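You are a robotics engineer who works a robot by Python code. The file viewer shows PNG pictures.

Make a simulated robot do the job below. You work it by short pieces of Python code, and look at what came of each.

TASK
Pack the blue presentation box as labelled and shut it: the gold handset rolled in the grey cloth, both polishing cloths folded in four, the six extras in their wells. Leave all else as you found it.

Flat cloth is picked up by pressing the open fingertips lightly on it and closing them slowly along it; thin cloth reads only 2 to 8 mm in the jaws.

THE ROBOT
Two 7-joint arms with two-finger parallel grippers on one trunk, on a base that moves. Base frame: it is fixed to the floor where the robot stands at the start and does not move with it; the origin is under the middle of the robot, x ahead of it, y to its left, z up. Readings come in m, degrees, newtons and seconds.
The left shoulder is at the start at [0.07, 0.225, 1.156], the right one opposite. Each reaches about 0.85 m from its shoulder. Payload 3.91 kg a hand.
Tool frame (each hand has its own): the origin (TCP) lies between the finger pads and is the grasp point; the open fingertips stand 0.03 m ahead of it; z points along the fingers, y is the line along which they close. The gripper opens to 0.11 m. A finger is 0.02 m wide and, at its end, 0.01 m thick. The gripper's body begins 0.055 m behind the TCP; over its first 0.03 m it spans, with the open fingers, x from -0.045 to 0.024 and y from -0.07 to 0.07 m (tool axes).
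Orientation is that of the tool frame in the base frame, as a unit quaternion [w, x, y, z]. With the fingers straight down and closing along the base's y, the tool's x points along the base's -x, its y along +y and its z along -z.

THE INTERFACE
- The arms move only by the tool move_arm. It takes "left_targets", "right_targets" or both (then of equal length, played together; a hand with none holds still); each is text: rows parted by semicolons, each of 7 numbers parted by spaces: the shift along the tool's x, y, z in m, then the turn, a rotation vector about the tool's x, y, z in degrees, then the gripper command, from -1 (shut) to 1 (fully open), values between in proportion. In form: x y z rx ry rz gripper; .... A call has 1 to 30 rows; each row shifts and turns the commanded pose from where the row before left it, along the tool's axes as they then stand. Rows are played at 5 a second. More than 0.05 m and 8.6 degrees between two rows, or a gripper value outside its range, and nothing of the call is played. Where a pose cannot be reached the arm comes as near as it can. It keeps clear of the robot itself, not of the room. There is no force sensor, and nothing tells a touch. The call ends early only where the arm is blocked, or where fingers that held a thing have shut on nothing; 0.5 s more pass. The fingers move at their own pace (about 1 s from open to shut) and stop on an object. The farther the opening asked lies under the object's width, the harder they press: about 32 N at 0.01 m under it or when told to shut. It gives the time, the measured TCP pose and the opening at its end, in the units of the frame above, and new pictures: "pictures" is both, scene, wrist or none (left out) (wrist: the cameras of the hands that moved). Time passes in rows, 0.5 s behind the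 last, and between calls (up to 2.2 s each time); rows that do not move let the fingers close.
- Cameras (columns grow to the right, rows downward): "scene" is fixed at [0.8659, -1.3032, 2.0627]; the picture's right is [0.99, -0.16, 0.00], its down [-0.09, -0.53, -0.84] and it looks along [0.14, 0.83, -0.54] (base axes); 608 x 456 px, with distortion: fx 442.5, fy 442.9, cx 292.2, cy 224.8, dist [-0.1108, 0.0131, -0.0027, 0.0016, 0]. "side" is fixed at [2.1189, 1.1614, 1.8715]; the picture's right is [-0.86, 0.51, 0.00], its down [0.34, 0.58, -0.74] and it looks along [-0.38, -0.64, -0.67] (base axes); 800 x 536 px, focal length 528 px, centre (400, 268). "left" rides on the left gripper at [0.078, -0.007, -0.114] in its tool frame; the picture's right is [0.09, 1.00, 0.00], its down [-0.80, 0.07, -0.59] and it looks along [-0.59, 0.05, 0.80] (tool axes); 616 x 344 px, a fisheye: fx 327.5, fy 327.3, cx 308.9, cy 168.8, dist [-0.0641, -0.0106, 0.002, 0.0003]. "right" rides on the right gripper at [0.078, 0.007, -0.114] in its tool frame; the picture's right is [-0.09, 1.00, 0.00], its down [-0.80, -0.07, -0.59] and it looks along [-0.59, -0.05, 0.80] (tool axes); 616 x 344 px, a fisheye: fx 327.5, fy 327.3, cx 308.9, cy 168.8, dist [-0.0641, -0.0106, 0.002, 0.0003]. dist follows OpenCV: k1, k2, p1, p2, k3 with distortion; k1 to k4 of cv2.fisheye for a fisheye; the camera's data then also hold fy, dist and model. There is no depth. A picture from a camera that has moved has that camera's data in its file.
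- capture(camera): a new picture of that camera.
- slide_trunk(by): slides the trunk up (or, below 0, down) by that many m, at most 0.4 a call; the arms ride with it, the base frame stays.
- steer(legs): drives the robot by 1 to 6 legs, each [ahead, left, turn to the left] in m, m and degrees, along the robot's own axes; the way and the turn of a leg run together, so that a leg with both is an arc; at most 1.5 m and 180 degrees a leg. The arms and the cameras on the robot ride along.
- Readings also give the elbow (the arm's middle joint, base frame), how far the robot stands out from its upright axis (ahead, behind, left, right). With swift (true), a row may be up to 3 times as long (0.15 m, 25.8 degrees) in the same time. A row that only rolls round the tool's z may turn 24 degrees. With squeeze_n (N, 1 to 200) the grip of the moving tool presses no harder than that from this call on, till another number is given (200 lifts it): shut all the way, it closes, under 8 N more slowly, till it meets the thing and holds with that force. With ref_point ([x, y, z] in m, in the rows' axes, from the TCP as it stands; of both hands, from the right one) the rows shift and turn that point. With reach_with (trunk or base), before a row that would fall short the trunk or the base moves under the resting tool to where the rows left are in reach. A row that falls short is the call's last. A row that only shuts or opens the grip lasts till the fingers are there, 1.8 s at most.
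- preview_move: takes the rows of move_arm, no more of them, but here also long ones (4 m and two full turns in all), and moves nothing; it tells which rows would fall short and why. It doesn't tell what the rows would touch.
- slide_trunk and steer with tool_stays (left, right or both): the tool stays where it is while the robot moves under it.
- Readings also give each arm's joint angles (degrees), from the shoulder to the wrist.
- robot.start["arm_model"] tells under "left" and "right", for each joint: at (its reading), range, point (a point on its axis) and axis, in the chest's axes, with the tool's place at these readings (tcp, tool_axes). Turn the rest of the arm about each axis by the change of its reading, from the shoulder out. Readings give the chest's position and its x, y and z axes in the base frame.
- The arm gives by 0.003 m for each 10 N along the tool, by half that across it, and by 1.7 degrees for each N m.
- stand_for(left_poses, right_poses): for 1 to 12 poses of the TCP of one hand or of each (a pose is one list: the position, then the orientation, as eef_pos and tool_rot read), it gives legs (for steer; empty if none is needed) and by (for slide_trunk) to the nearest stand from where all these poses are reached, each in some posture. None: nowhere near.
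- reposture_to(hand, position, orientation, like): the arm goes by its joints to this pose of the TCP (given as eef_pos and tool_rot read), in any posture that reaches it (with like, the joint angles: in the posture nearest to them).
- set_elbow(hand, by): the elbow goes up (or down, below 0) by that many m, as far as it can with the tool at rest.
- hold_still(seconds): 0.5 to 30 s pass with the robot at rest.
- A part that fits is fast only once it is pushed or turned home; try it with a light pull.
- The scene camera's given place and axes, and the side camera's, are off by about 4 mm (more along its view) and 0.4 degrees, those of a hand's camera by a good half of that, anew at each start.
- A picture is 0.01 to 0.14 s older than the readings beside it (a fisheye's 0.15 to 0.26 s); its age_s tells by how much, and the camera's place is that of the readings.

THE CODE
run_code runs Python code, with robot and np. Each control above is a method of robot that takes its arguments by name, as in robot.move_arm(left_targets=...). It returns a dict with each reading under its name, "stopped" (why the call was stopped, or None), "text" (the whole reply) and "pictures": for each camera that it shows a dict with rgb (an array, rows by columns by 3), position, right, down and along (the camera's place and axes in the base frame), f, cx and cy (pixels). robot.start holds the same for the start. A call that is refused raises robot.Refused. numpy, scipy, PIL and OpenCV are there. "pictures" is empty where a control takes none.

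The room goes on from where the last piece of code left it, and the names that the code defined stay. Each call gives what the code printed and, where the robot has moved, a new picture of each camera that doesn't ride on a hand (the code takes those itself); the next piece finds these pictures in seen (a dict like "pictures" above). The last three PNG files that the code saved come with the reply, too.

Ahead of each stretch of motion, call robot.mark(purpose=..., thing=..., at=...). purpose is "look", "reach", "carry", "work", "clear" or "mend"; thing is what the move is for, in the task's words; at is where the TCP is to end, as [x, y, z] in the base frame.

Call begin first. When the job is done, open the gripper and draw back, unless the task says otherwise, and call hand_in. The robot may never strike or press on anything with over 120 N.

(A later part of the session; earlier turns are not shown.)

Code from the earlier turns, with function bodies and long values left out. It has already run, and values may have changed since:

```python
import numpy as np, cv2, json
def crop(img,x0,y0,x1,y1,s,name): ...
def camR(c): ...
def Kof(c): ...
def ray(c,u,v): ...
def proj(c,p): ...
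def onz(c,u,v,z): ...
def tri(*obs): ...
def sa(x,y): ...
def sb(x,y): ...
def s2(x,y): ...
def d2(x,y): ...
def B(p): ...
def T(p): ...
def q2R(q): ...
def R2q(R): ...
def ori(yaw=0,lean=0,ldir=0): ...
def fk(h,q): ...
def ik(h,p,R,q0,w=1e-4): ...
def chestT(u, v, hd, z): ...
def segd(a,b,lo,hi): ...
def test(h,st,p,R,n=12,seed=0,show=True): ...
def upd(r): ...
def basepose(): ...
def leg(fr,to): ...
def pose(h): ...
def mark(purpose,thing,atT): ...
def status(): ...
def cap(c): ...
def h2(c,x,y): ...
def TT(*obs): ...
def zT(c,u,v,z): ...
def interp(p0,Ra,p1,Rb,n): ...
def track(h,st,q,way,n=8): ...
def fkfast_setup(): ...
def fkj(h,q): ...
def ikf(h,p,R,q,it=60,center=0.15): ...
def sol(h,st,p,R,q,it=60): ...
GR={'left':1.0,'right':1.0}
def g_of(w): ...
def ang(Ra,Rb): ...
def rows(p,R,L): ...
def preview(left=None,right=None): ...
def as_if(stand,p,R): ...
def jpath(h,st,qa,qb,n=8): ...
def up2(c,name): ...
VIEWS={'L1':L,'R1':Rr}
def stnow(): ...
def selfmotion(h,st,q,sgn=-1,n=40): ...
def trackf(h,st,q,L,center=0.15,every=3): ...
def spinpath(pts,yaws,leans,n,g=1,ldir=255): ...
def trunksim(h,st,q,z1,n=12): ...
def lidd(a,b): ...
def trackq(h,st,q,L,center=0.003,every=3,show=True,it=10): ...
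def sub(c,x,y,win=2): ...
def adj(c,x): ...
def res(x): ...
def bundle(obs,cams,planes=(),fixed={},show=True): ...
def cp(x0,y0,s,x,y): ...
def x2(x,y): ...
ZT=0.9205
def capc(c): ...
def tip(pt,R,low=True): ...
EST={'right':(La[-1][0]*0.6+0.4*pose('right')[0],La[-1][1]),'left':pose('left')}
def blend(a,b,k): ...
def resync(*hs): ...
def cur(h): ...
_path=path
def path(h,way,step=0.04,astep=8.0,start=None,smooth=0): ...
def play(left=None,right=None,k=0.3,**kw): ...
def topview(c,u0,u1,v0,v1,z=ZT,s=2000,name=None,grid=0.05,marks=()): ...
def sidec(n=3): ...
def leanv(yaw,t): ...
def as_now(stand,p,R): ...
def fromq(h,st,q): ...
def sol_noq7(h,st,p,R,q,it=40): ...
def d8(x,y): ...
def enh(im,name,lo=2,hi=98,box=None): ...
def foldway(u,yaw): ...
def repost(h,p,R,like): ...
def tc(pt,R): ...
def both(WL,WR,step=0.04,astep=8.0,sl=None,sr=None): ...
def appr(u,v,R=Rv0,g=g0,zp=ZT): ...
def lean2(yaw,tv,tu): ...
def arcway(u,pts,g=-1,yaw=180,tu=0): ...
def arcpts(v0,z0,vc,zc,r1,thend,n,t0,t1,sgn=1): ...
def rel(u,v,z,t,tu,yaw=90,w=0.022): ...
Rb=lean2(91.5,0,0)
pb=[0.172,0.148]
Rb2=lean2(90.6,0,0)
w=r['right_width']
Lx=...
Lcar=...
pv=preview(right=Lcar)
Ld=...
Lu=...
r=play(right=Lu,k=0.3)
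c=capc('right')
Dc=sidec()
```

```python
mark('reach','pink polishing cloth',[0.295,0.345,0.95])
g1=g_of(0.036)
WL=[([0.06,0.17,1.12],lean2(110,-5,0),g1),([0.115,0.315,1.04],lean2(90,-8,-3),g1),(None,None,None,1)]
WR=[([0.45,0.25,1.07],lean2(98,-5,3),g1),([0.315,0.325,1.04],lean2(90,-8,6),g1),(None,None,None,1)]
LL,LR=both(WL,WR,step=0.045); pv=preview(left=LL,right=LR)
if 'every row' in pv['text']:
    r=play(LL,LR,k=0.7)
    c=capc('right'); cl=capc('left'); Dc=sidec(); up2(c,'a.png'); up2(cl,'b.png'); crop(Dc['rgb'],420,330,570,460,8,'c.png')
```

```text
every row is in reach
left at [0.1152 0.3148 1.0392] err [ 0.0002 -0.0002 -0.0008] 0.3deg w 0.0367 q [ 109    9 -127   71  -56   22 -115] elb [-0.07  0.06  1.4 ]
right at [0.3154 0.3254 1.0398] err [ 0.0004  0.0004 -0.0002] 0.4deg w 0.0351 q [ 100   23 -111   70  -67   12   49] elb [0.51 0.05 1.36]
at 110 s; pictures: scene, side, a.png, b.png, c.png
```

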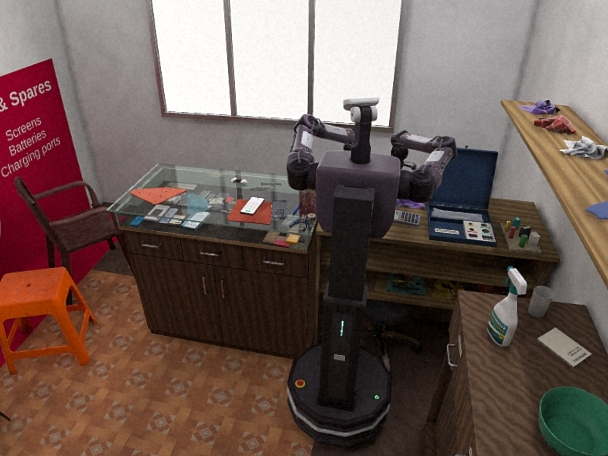

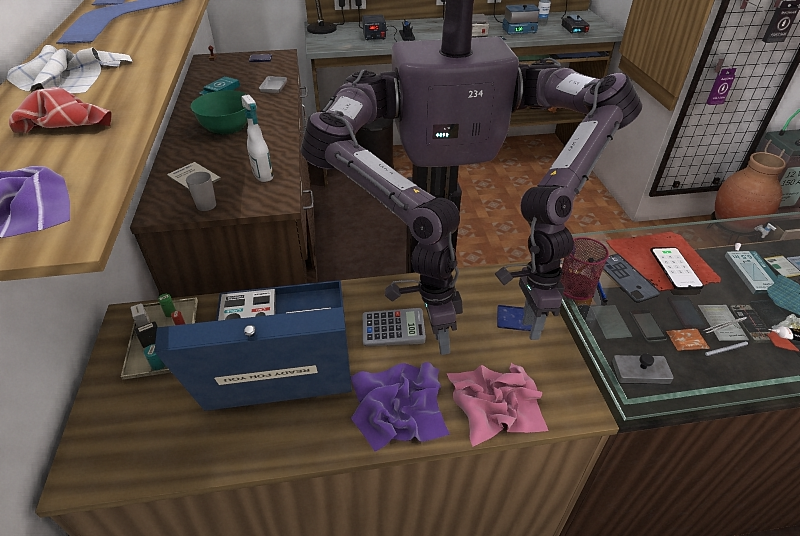

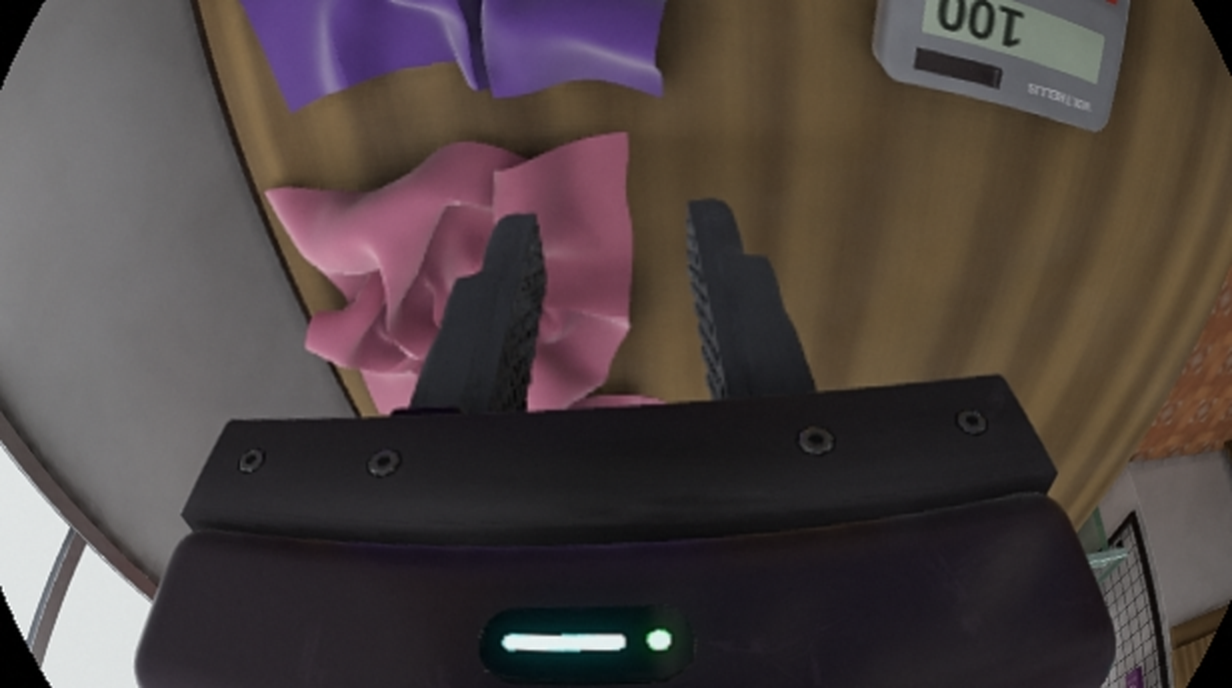

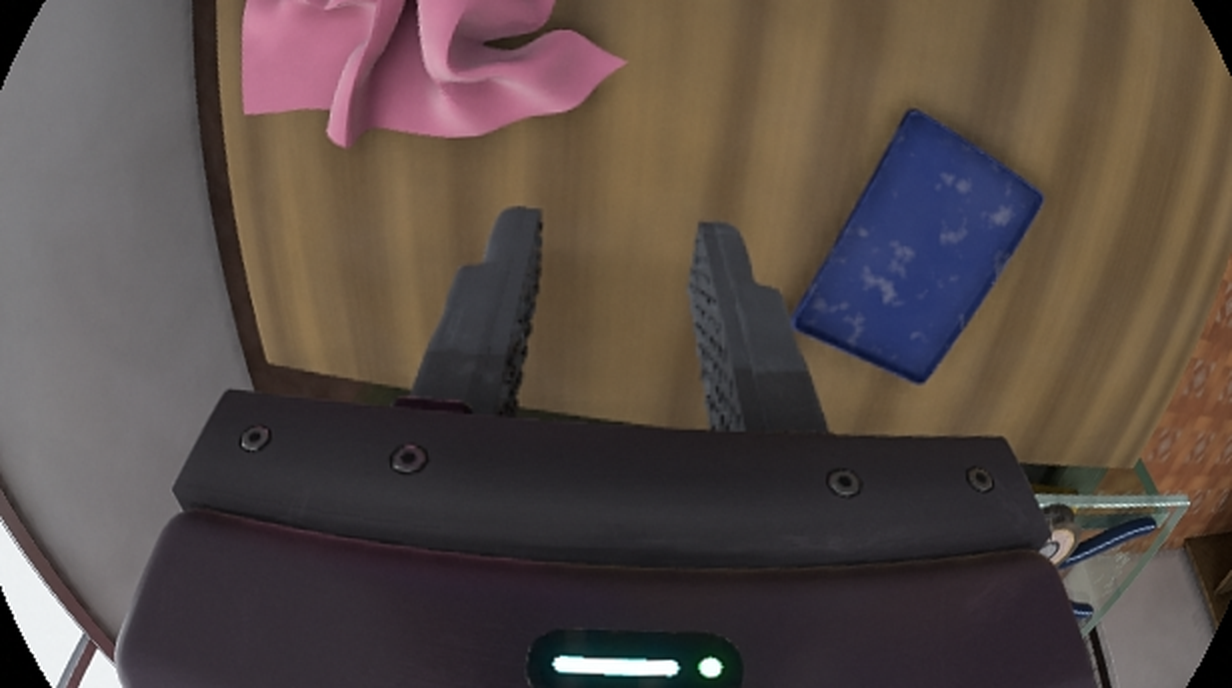

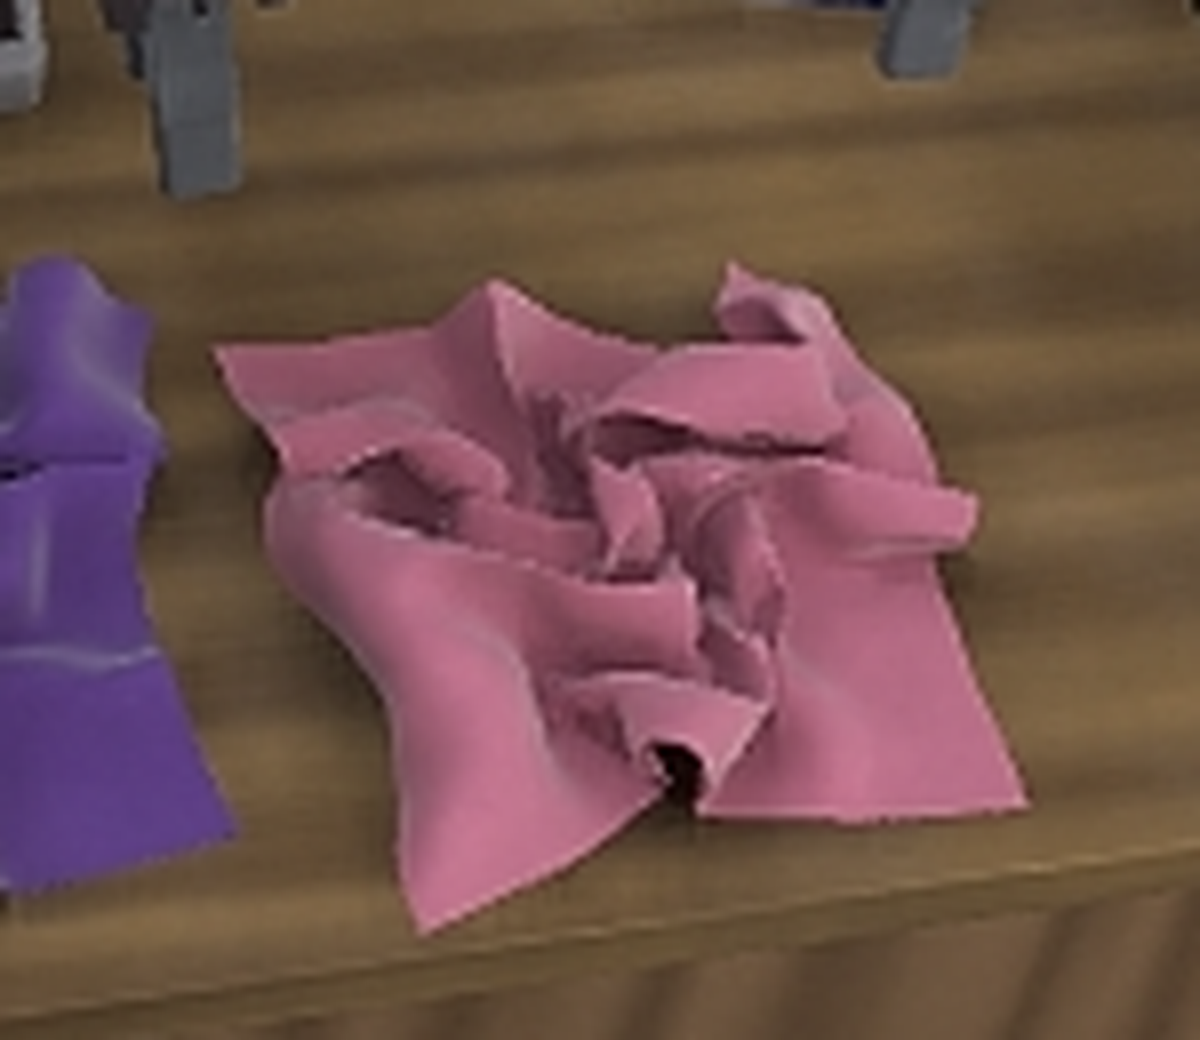

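```python
def d8(x,y): return (Dc,*cp(420,330,8,x,y))
print('near right',TT(d8(214,348),h2(c,627,132)))
print('near left tip',TT(d8(732,261),h2(cl,628,62)))
print('kink on side edge',TT(d8(818,298),h2(cl,572,109)))
print('kink on front edge',TT(d8(717,315),h2(cl,566,30)))
print('far left',TT(d8(1028,806),h2(cl,244,114)),'far right',TT(d8(422,936),h2(c,266,191)))
print('right edge ridge',TT(d8(275,440),h2(c,494,172)))
print('purple nl',TT(d8(152,313),h2(c,662,95)),'purple fl',TT(d8(238,834),h2(c,293,110)))
topview(cl,0.06,0.24,0.28,0.44,z=0.93,s=6000,name='a.png',grid=0.01)
topview(c,0.2,0.38,0.28,0.44,z=0.922,s=6000,name='b.png',grid=0.01)
topview(Dc,0.06,0.24,0.28,0.44,z=0.93,s=6000,name='c.png',grid=0.01)
```

```text
near right (array([0.3023, 0.3383, 0.9244]), [0.0002, 0.0002])
near left tip (array([0.1517, 0.3295, 0.9247]), [0.0015, 0.0015])
kink on side edge (array([0.1331, 0.3479, 0.9289]), [0.0018, 0.0018])
kink on front edge (array([0.1631, 0.3513, 0.9309]), [0.0018, 0.0018])
far left (array([0.1277, 0.503 , 0.9248]), [0.0019, 0.0019]) far right (array([0.2872, 0.5153, 0.9222]), [0.0002, 0.0002])
right edge ridge (array([0.2973, 0.3845, 0.945 ]), [0.0007, 0.0007])
purple nl (array([0.317 , 0.3245, 0.9244]), [0.0003, 0.0003]) purple fl (array([0.3261, 0.4823, 0.9224]), [0.0004, 0.0004])
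at 110 s; pictures: a.png, b.png, c.png
```

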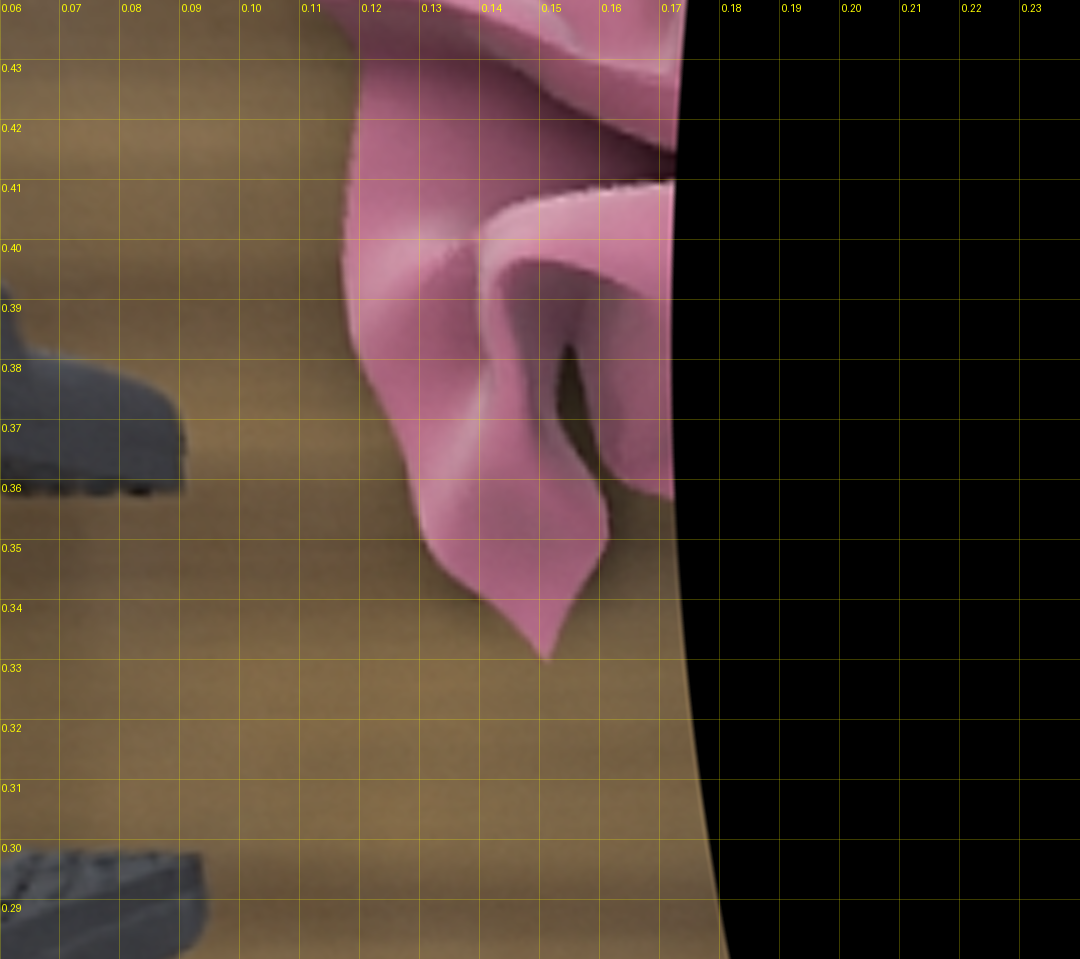

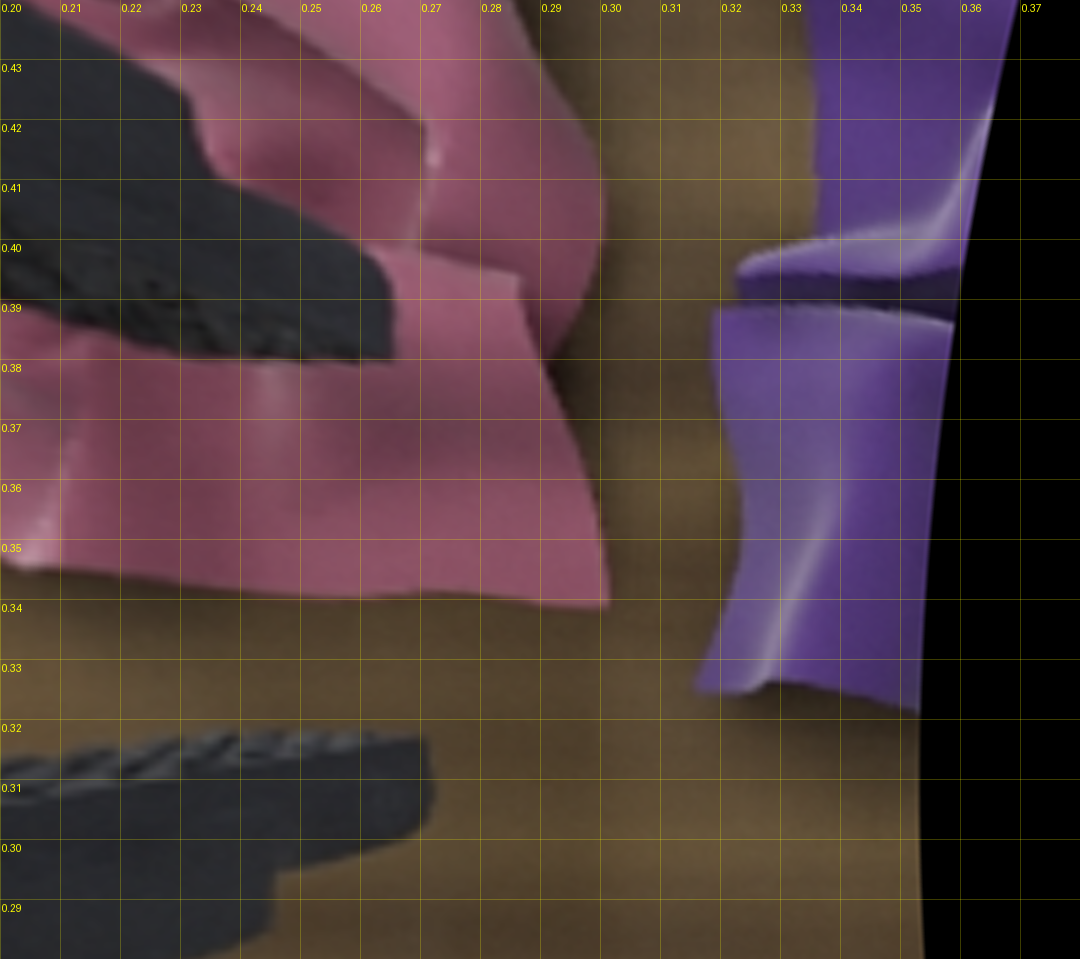

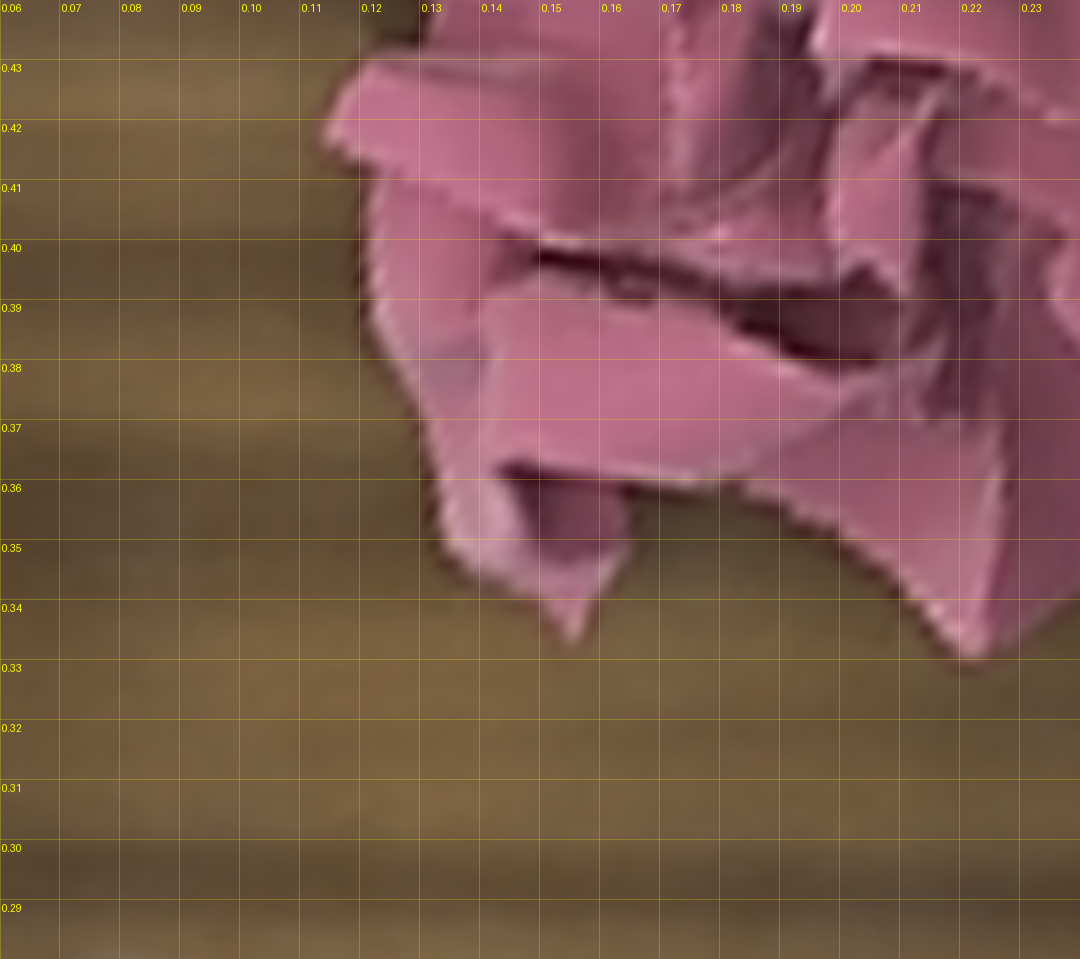

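```python
Rl=lean2(95,0,-7); Rr_=lean2(88,0,7); g1=g_of(0.031)
pl=[0.151,0.3415]; pr=[0.287,0.3505]
WL=[(tc([pl[0]-0.008,pl[1]-0.003,0.965],Rl),Rl,g1,2),(tc([*pl,0.94],Rl),Rl,g1,1),(tc([*pl,ZT+0.0013],Rl),Rl,g1,2),(None,None,None,1)]
WR=[(tc([pr[0]+0.008,pr[1]-0.003,0.965],Rr_),Rr_,g1,2),(tc([*pr,0.94],Rr_),Rr_,g1,1),(tc([*pr,ZT+0.0013],Rr_),Rr_,g1,2),(None,None,None,1)]
LL,LR=both(WL,WR); pv=preview(left=LL,right=LR)
if 'every row' in pv['text']:
    r=play(LL,LR,k=0)
    c=capc('right'); cl=capc('left'); up2(c,'a.png'); up2(cl,'b.png'); crop(sidec()['rgb'],400,290,600,460,6,'c.png')
```

```text
every row is in reach
left at [0.1484 0.3422 0.9527] err [0.0011 0.0007 0.0011] 0.1deg w 0.0316 q [  91   -6 -132   36  -56   37 -121] elb [0.01 0.07 1.3 ]
right at [0.2902 0.3521 0.953 ] err [-0.0004  0.0016  0.0014] 0.4deg w 0.0312 q [  88    3 -119   34  -66   28   39] elb [0.41 0.07 1.29]
at 112 s; pictures: scene, side, a.png, b.png, c.png
```

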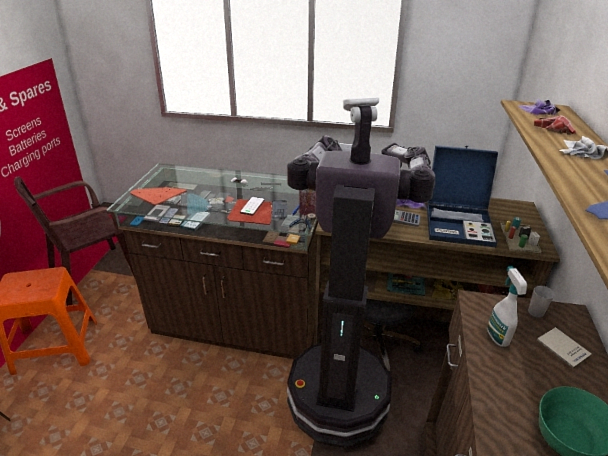

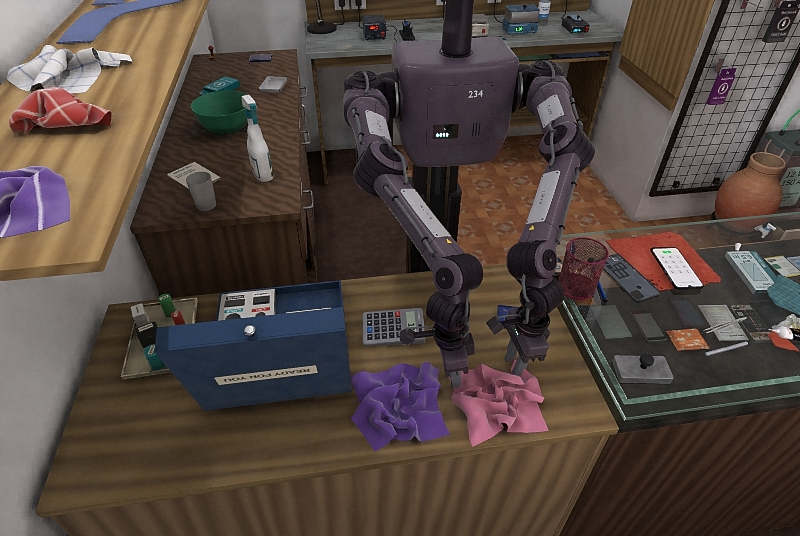

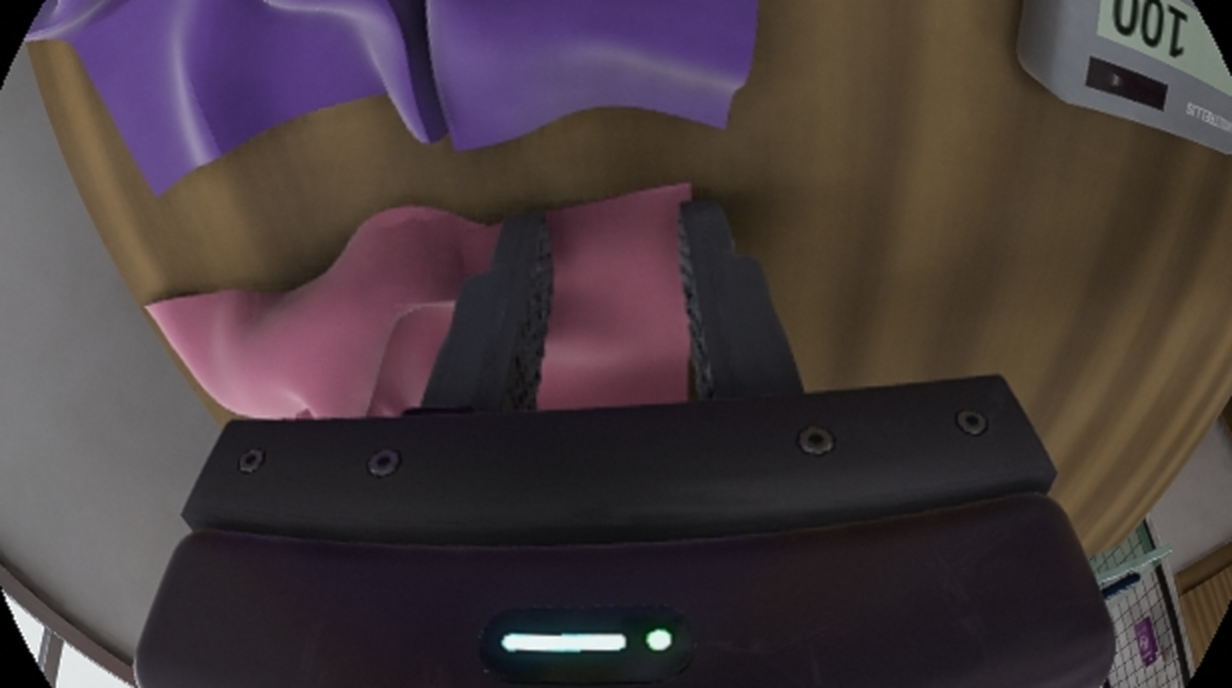

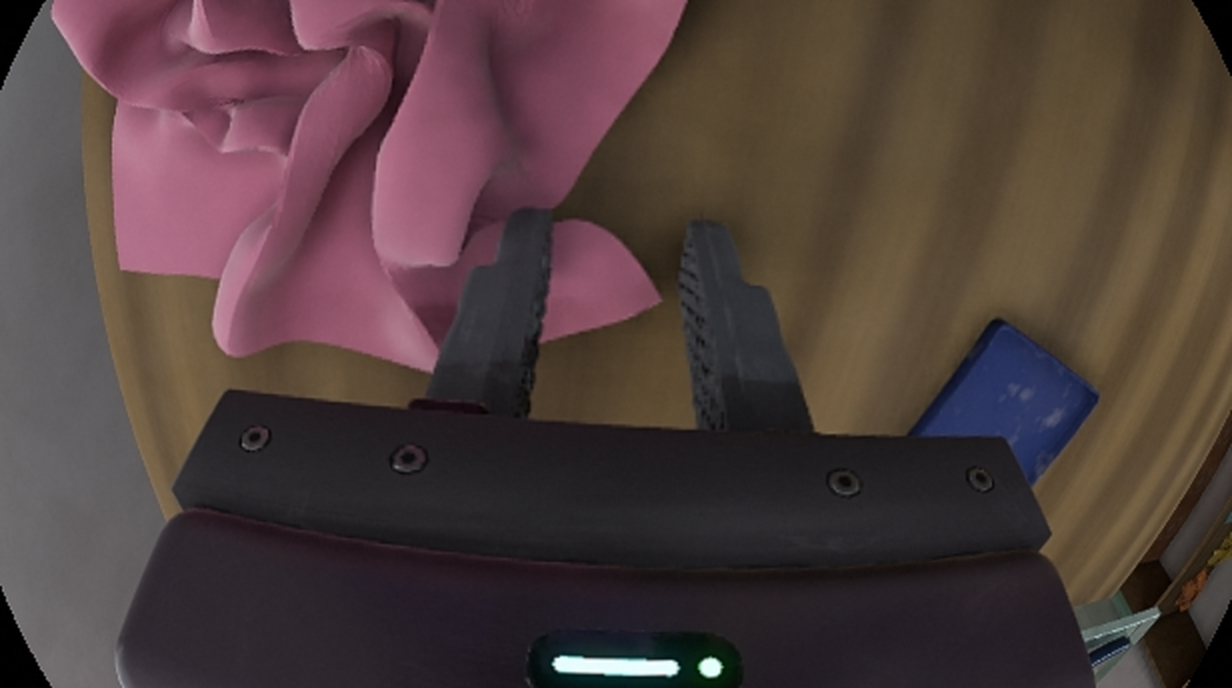

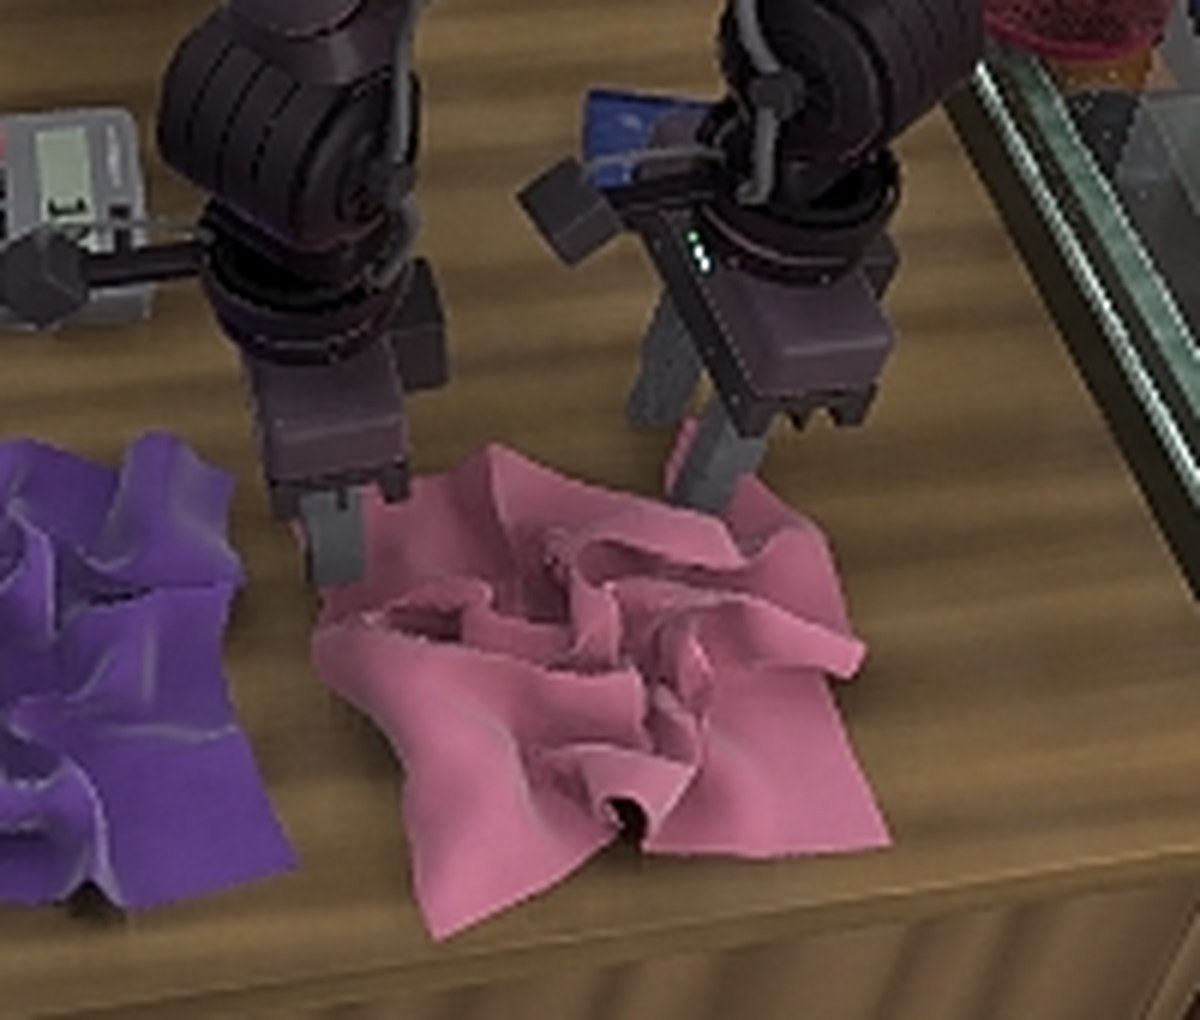

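```python
import inspect
status()
```

```text
t 111.9 base [ 0.185 -0.295 90.2  ] chest z 1.3151
left [0.1484 0.3422 0.9527] z [ 0.121  0.001 -0.993] x [0.99 0.09 0.12] w 0.0316 q [90.7, -6.4, -132.1, 36.0, -55.6, 37.4, -120.8] elb [0.01 0.07 1.3 ]
right [0.2902 0.3521 0.953 ] z [-0.124  0.004 -0.992] x [ 0.99 -0.03 -0.12] w 0.0312 q [87.7, 3.1, -118.8, 34.1, -65.7, 27.6, 39.4] elb [0.41 0.07 1.29]
at 112 s; pictures: none, as the robot has not moved
```

```python
cl=capc('left'); cr=capc('right'); cs=sidec()
up2(cl,'/tmp/l.png'); up2(cr,'/tmp/r.png')
topview(cs,0.0,0.6,0.0,0.55,ZT,1600,'/tmp/s.png')
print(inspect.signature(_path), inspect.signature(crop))
print(EST['left'][0],EST['right'][0],GR)
```

```text
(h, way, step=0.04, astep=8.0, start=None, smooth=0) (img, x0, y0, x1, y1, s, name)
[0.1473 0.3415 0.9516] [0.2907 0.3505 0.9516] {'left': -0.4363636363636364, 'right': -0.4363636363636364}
at 112 s; pictures: l.png, r.png, s.png
```

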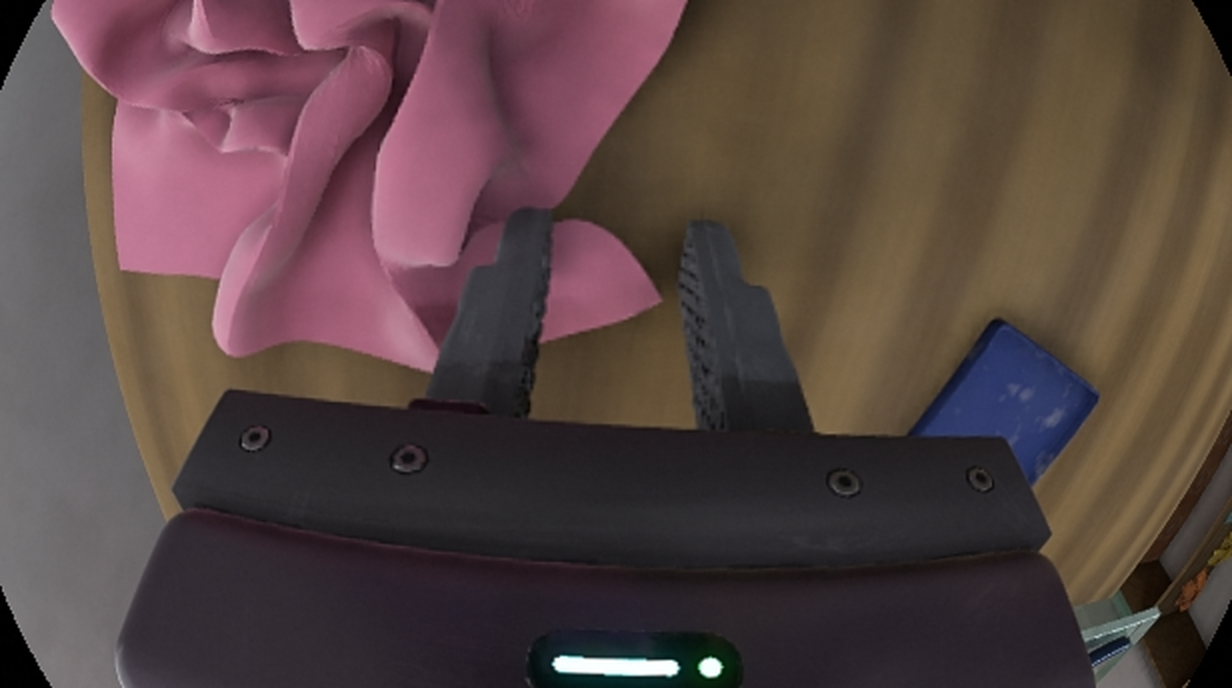

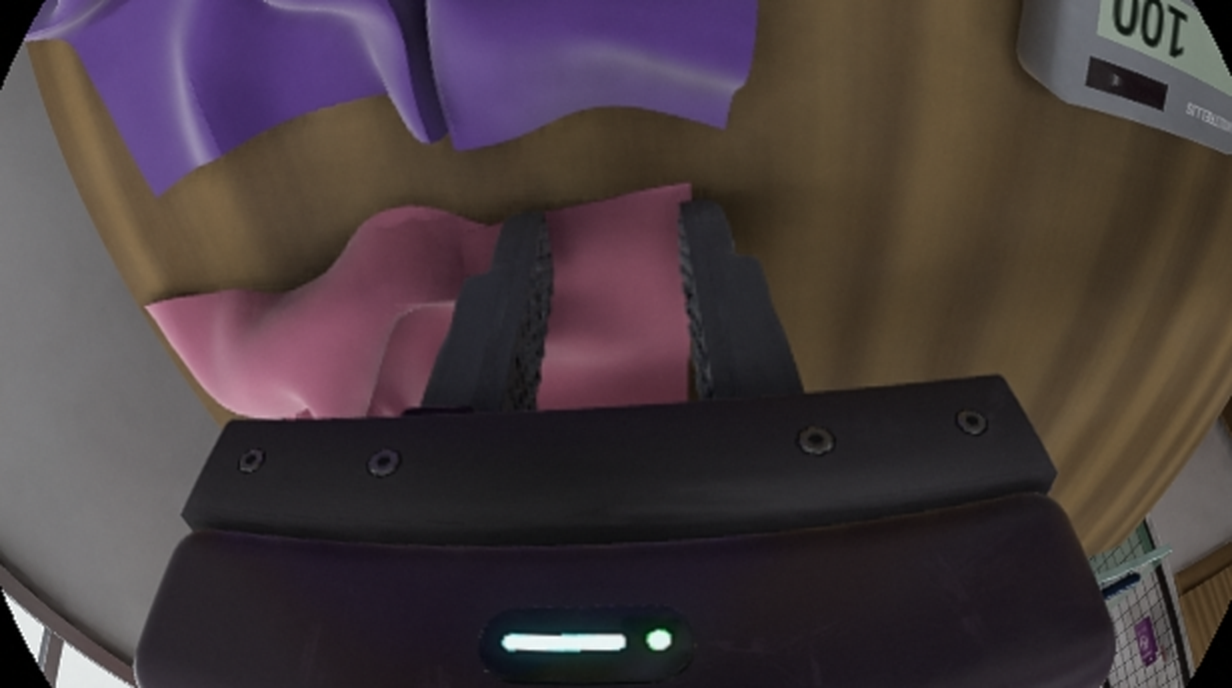

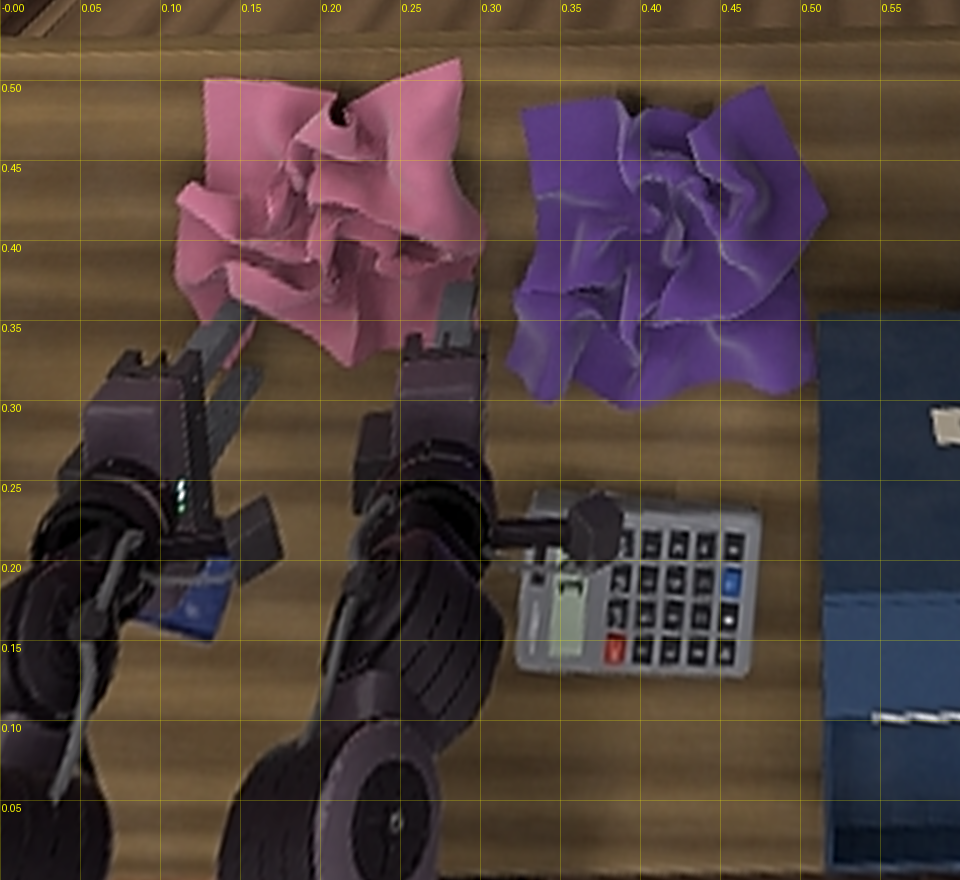

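```python
pL0=EST['left'][0].copy(); pR0=EST['right'][0].copy()
sh=np.array([0,0.009,0])
WL=[(pL0+sh,Rl,-1,6),(pL0+sh,Rl,-1,3)]; WR=[(pR0+sh,Rr_,-1,6),(pR0+sh,Rr_,-1,3)]
LL,LR=both(WL,WR)
print([round(x[2],2) for x in LL])
mark('work','pink polishing cloth: pinch its two near corners',pR0+sh)
r=play(LL,LR,k=0)
cl=capc('left'); cr=capc('right')
up2(cl,'/tmp/l.png'); up2(cr,'/tmp/r.png')
```

```text
[-0.53, -0.62, -0.72, -0.81, -0.91, -1.0, -1.0, -1.0, -1.0]
left at [0.1478 0.352  0.9525] err [0.0005 0.0015 0.0009] 0.4deg w 0.0016 q [  89  -10 -136   30  -54   42 -121] elb [0.02 0.07 1.3 ]
right at [0.29   0.3613 0.9531] err [-0.0006  0.0018  0.0015] 0.6deg w 0.0 q [  86   -2 -124   25  -65   35   38] elb [0.38 0.07 1.28]
at 114 s; pictures: scene, side, l.png, r.png
```

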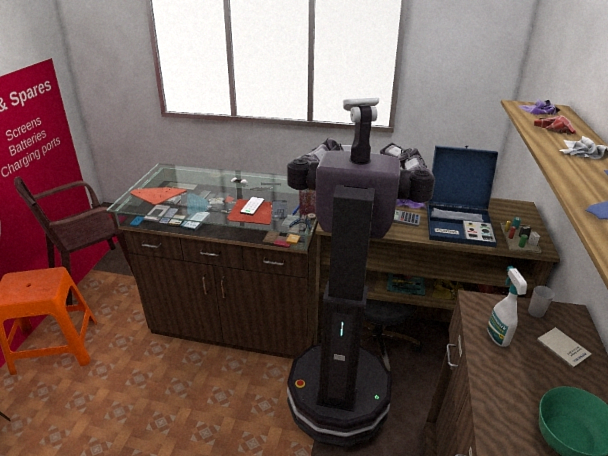

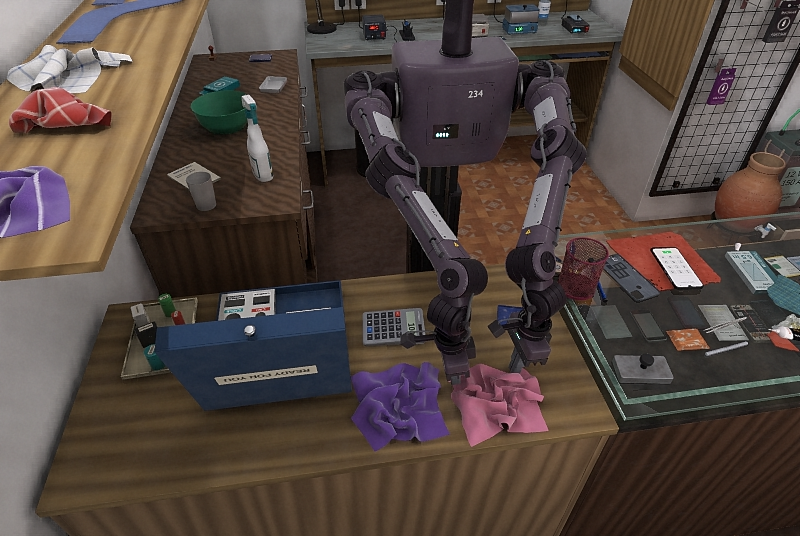

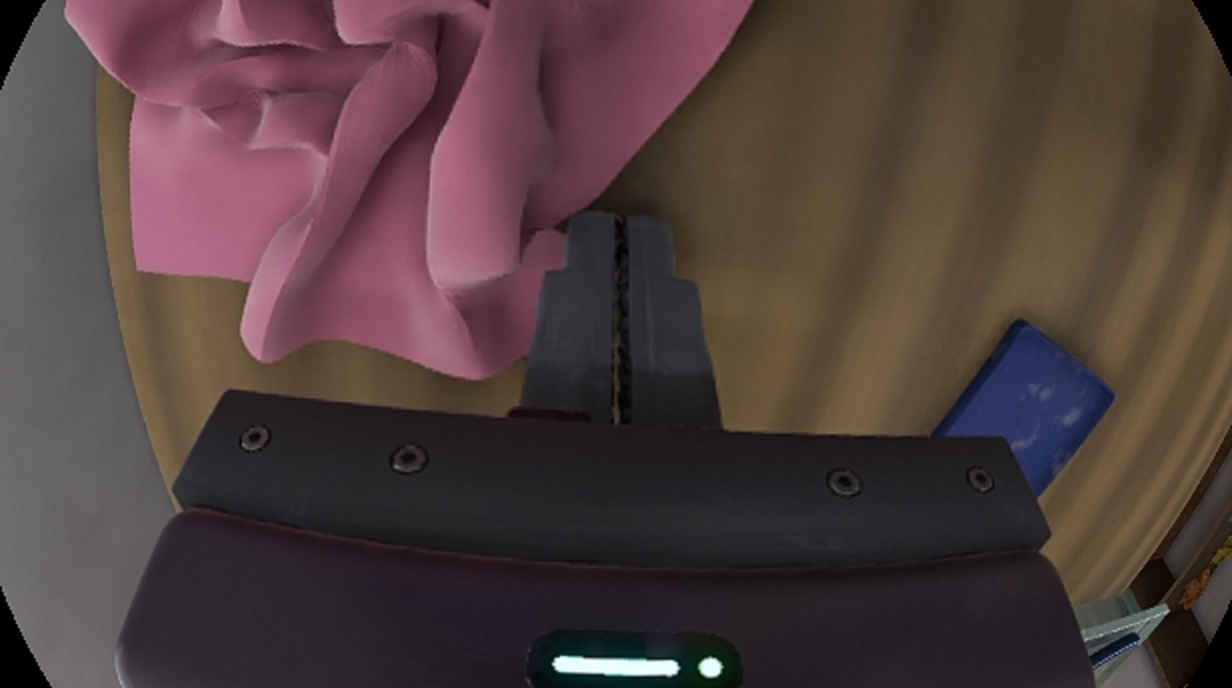

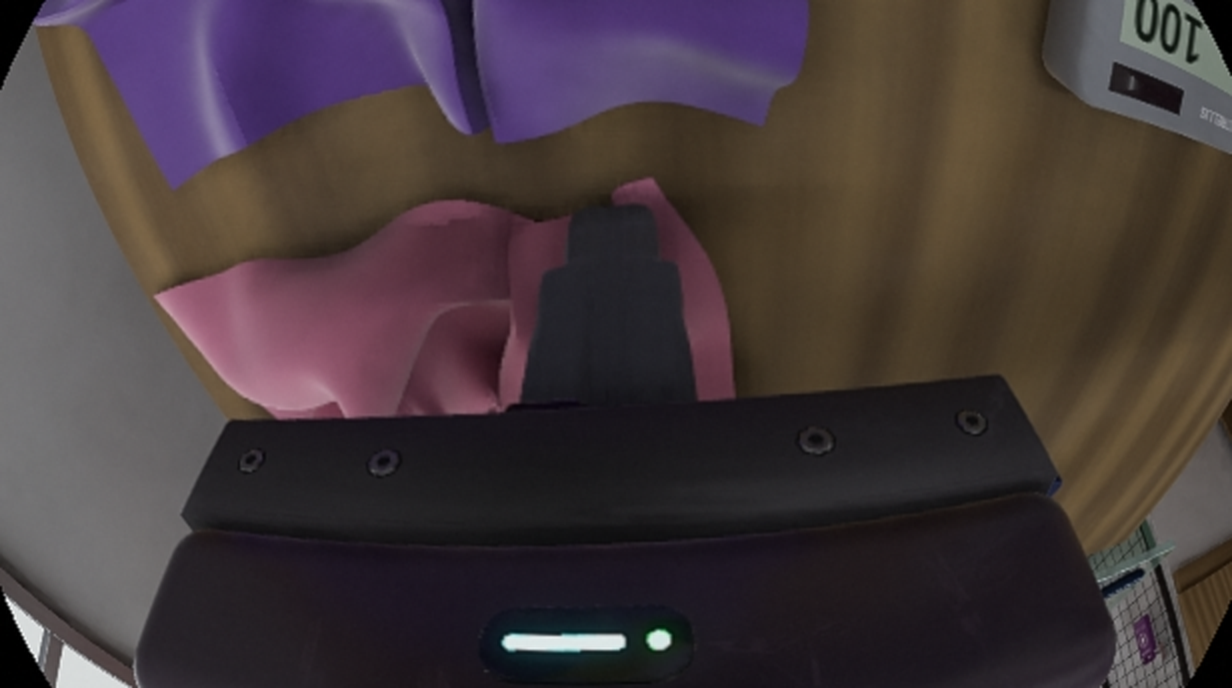

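```python
cs=sidec(5)
crop(cs['rgb'],420,340,560,455,8,'/tmp/s.png')
crs=[capc('right') for _ in range(4)]
im=np.mean([c['rgb'] for c in crs],0)
im=np.clip(im*1.8,0,255).astype(np.uint8)
crop(im,230,60,390,215,7,'/tmp/r.png')
print(r['text'])
```

```text
clock: 113.8
left_eef_pos: [1.5338, 0.6771, 0.9525]
left_tool_rot: [0.013, 0.986, -0.154, 0.058]
left_width: 0.0016
left_joint angles: [89.1, -9.6, -136.5, 29.5, -54.5, 42.4, -121.3]
left_elbow: [1.309, 0.46, 1.296]
right_eef_pos: [1.6688, 0.6315, 0.9531]
right_tool_rot: [-0.01, 0.976, -0.206, -0.062]
right_width: 0.0
right_joint angles: [86.3, -2.0, -124.4, 24.9, -65.4, 34.8, 37.5]
right_elbow: [1.643, 0.329, 1.285]
left joints allow a turn about the tool's z of: [60.0, -300.0]
right joints allow a turn about the tool's z of: [140.0, -230.0]
trunk travel left (down, up): [-0.81, 0.13]
robot x, y, heading: [1.3215, 0.0652, 67.8]
stands out: [0.71, 0.26, 0.29, 0.29]
chest position: [1.3238, 0.0689, 1.315]
chest axes: [[0.3776, 0.9259, -0.0048], [-0.926, 0.3776, 0.0003], [0.0021, 0.0043, 1.0]]
at 114 s; pictures: s.png, r.png
```

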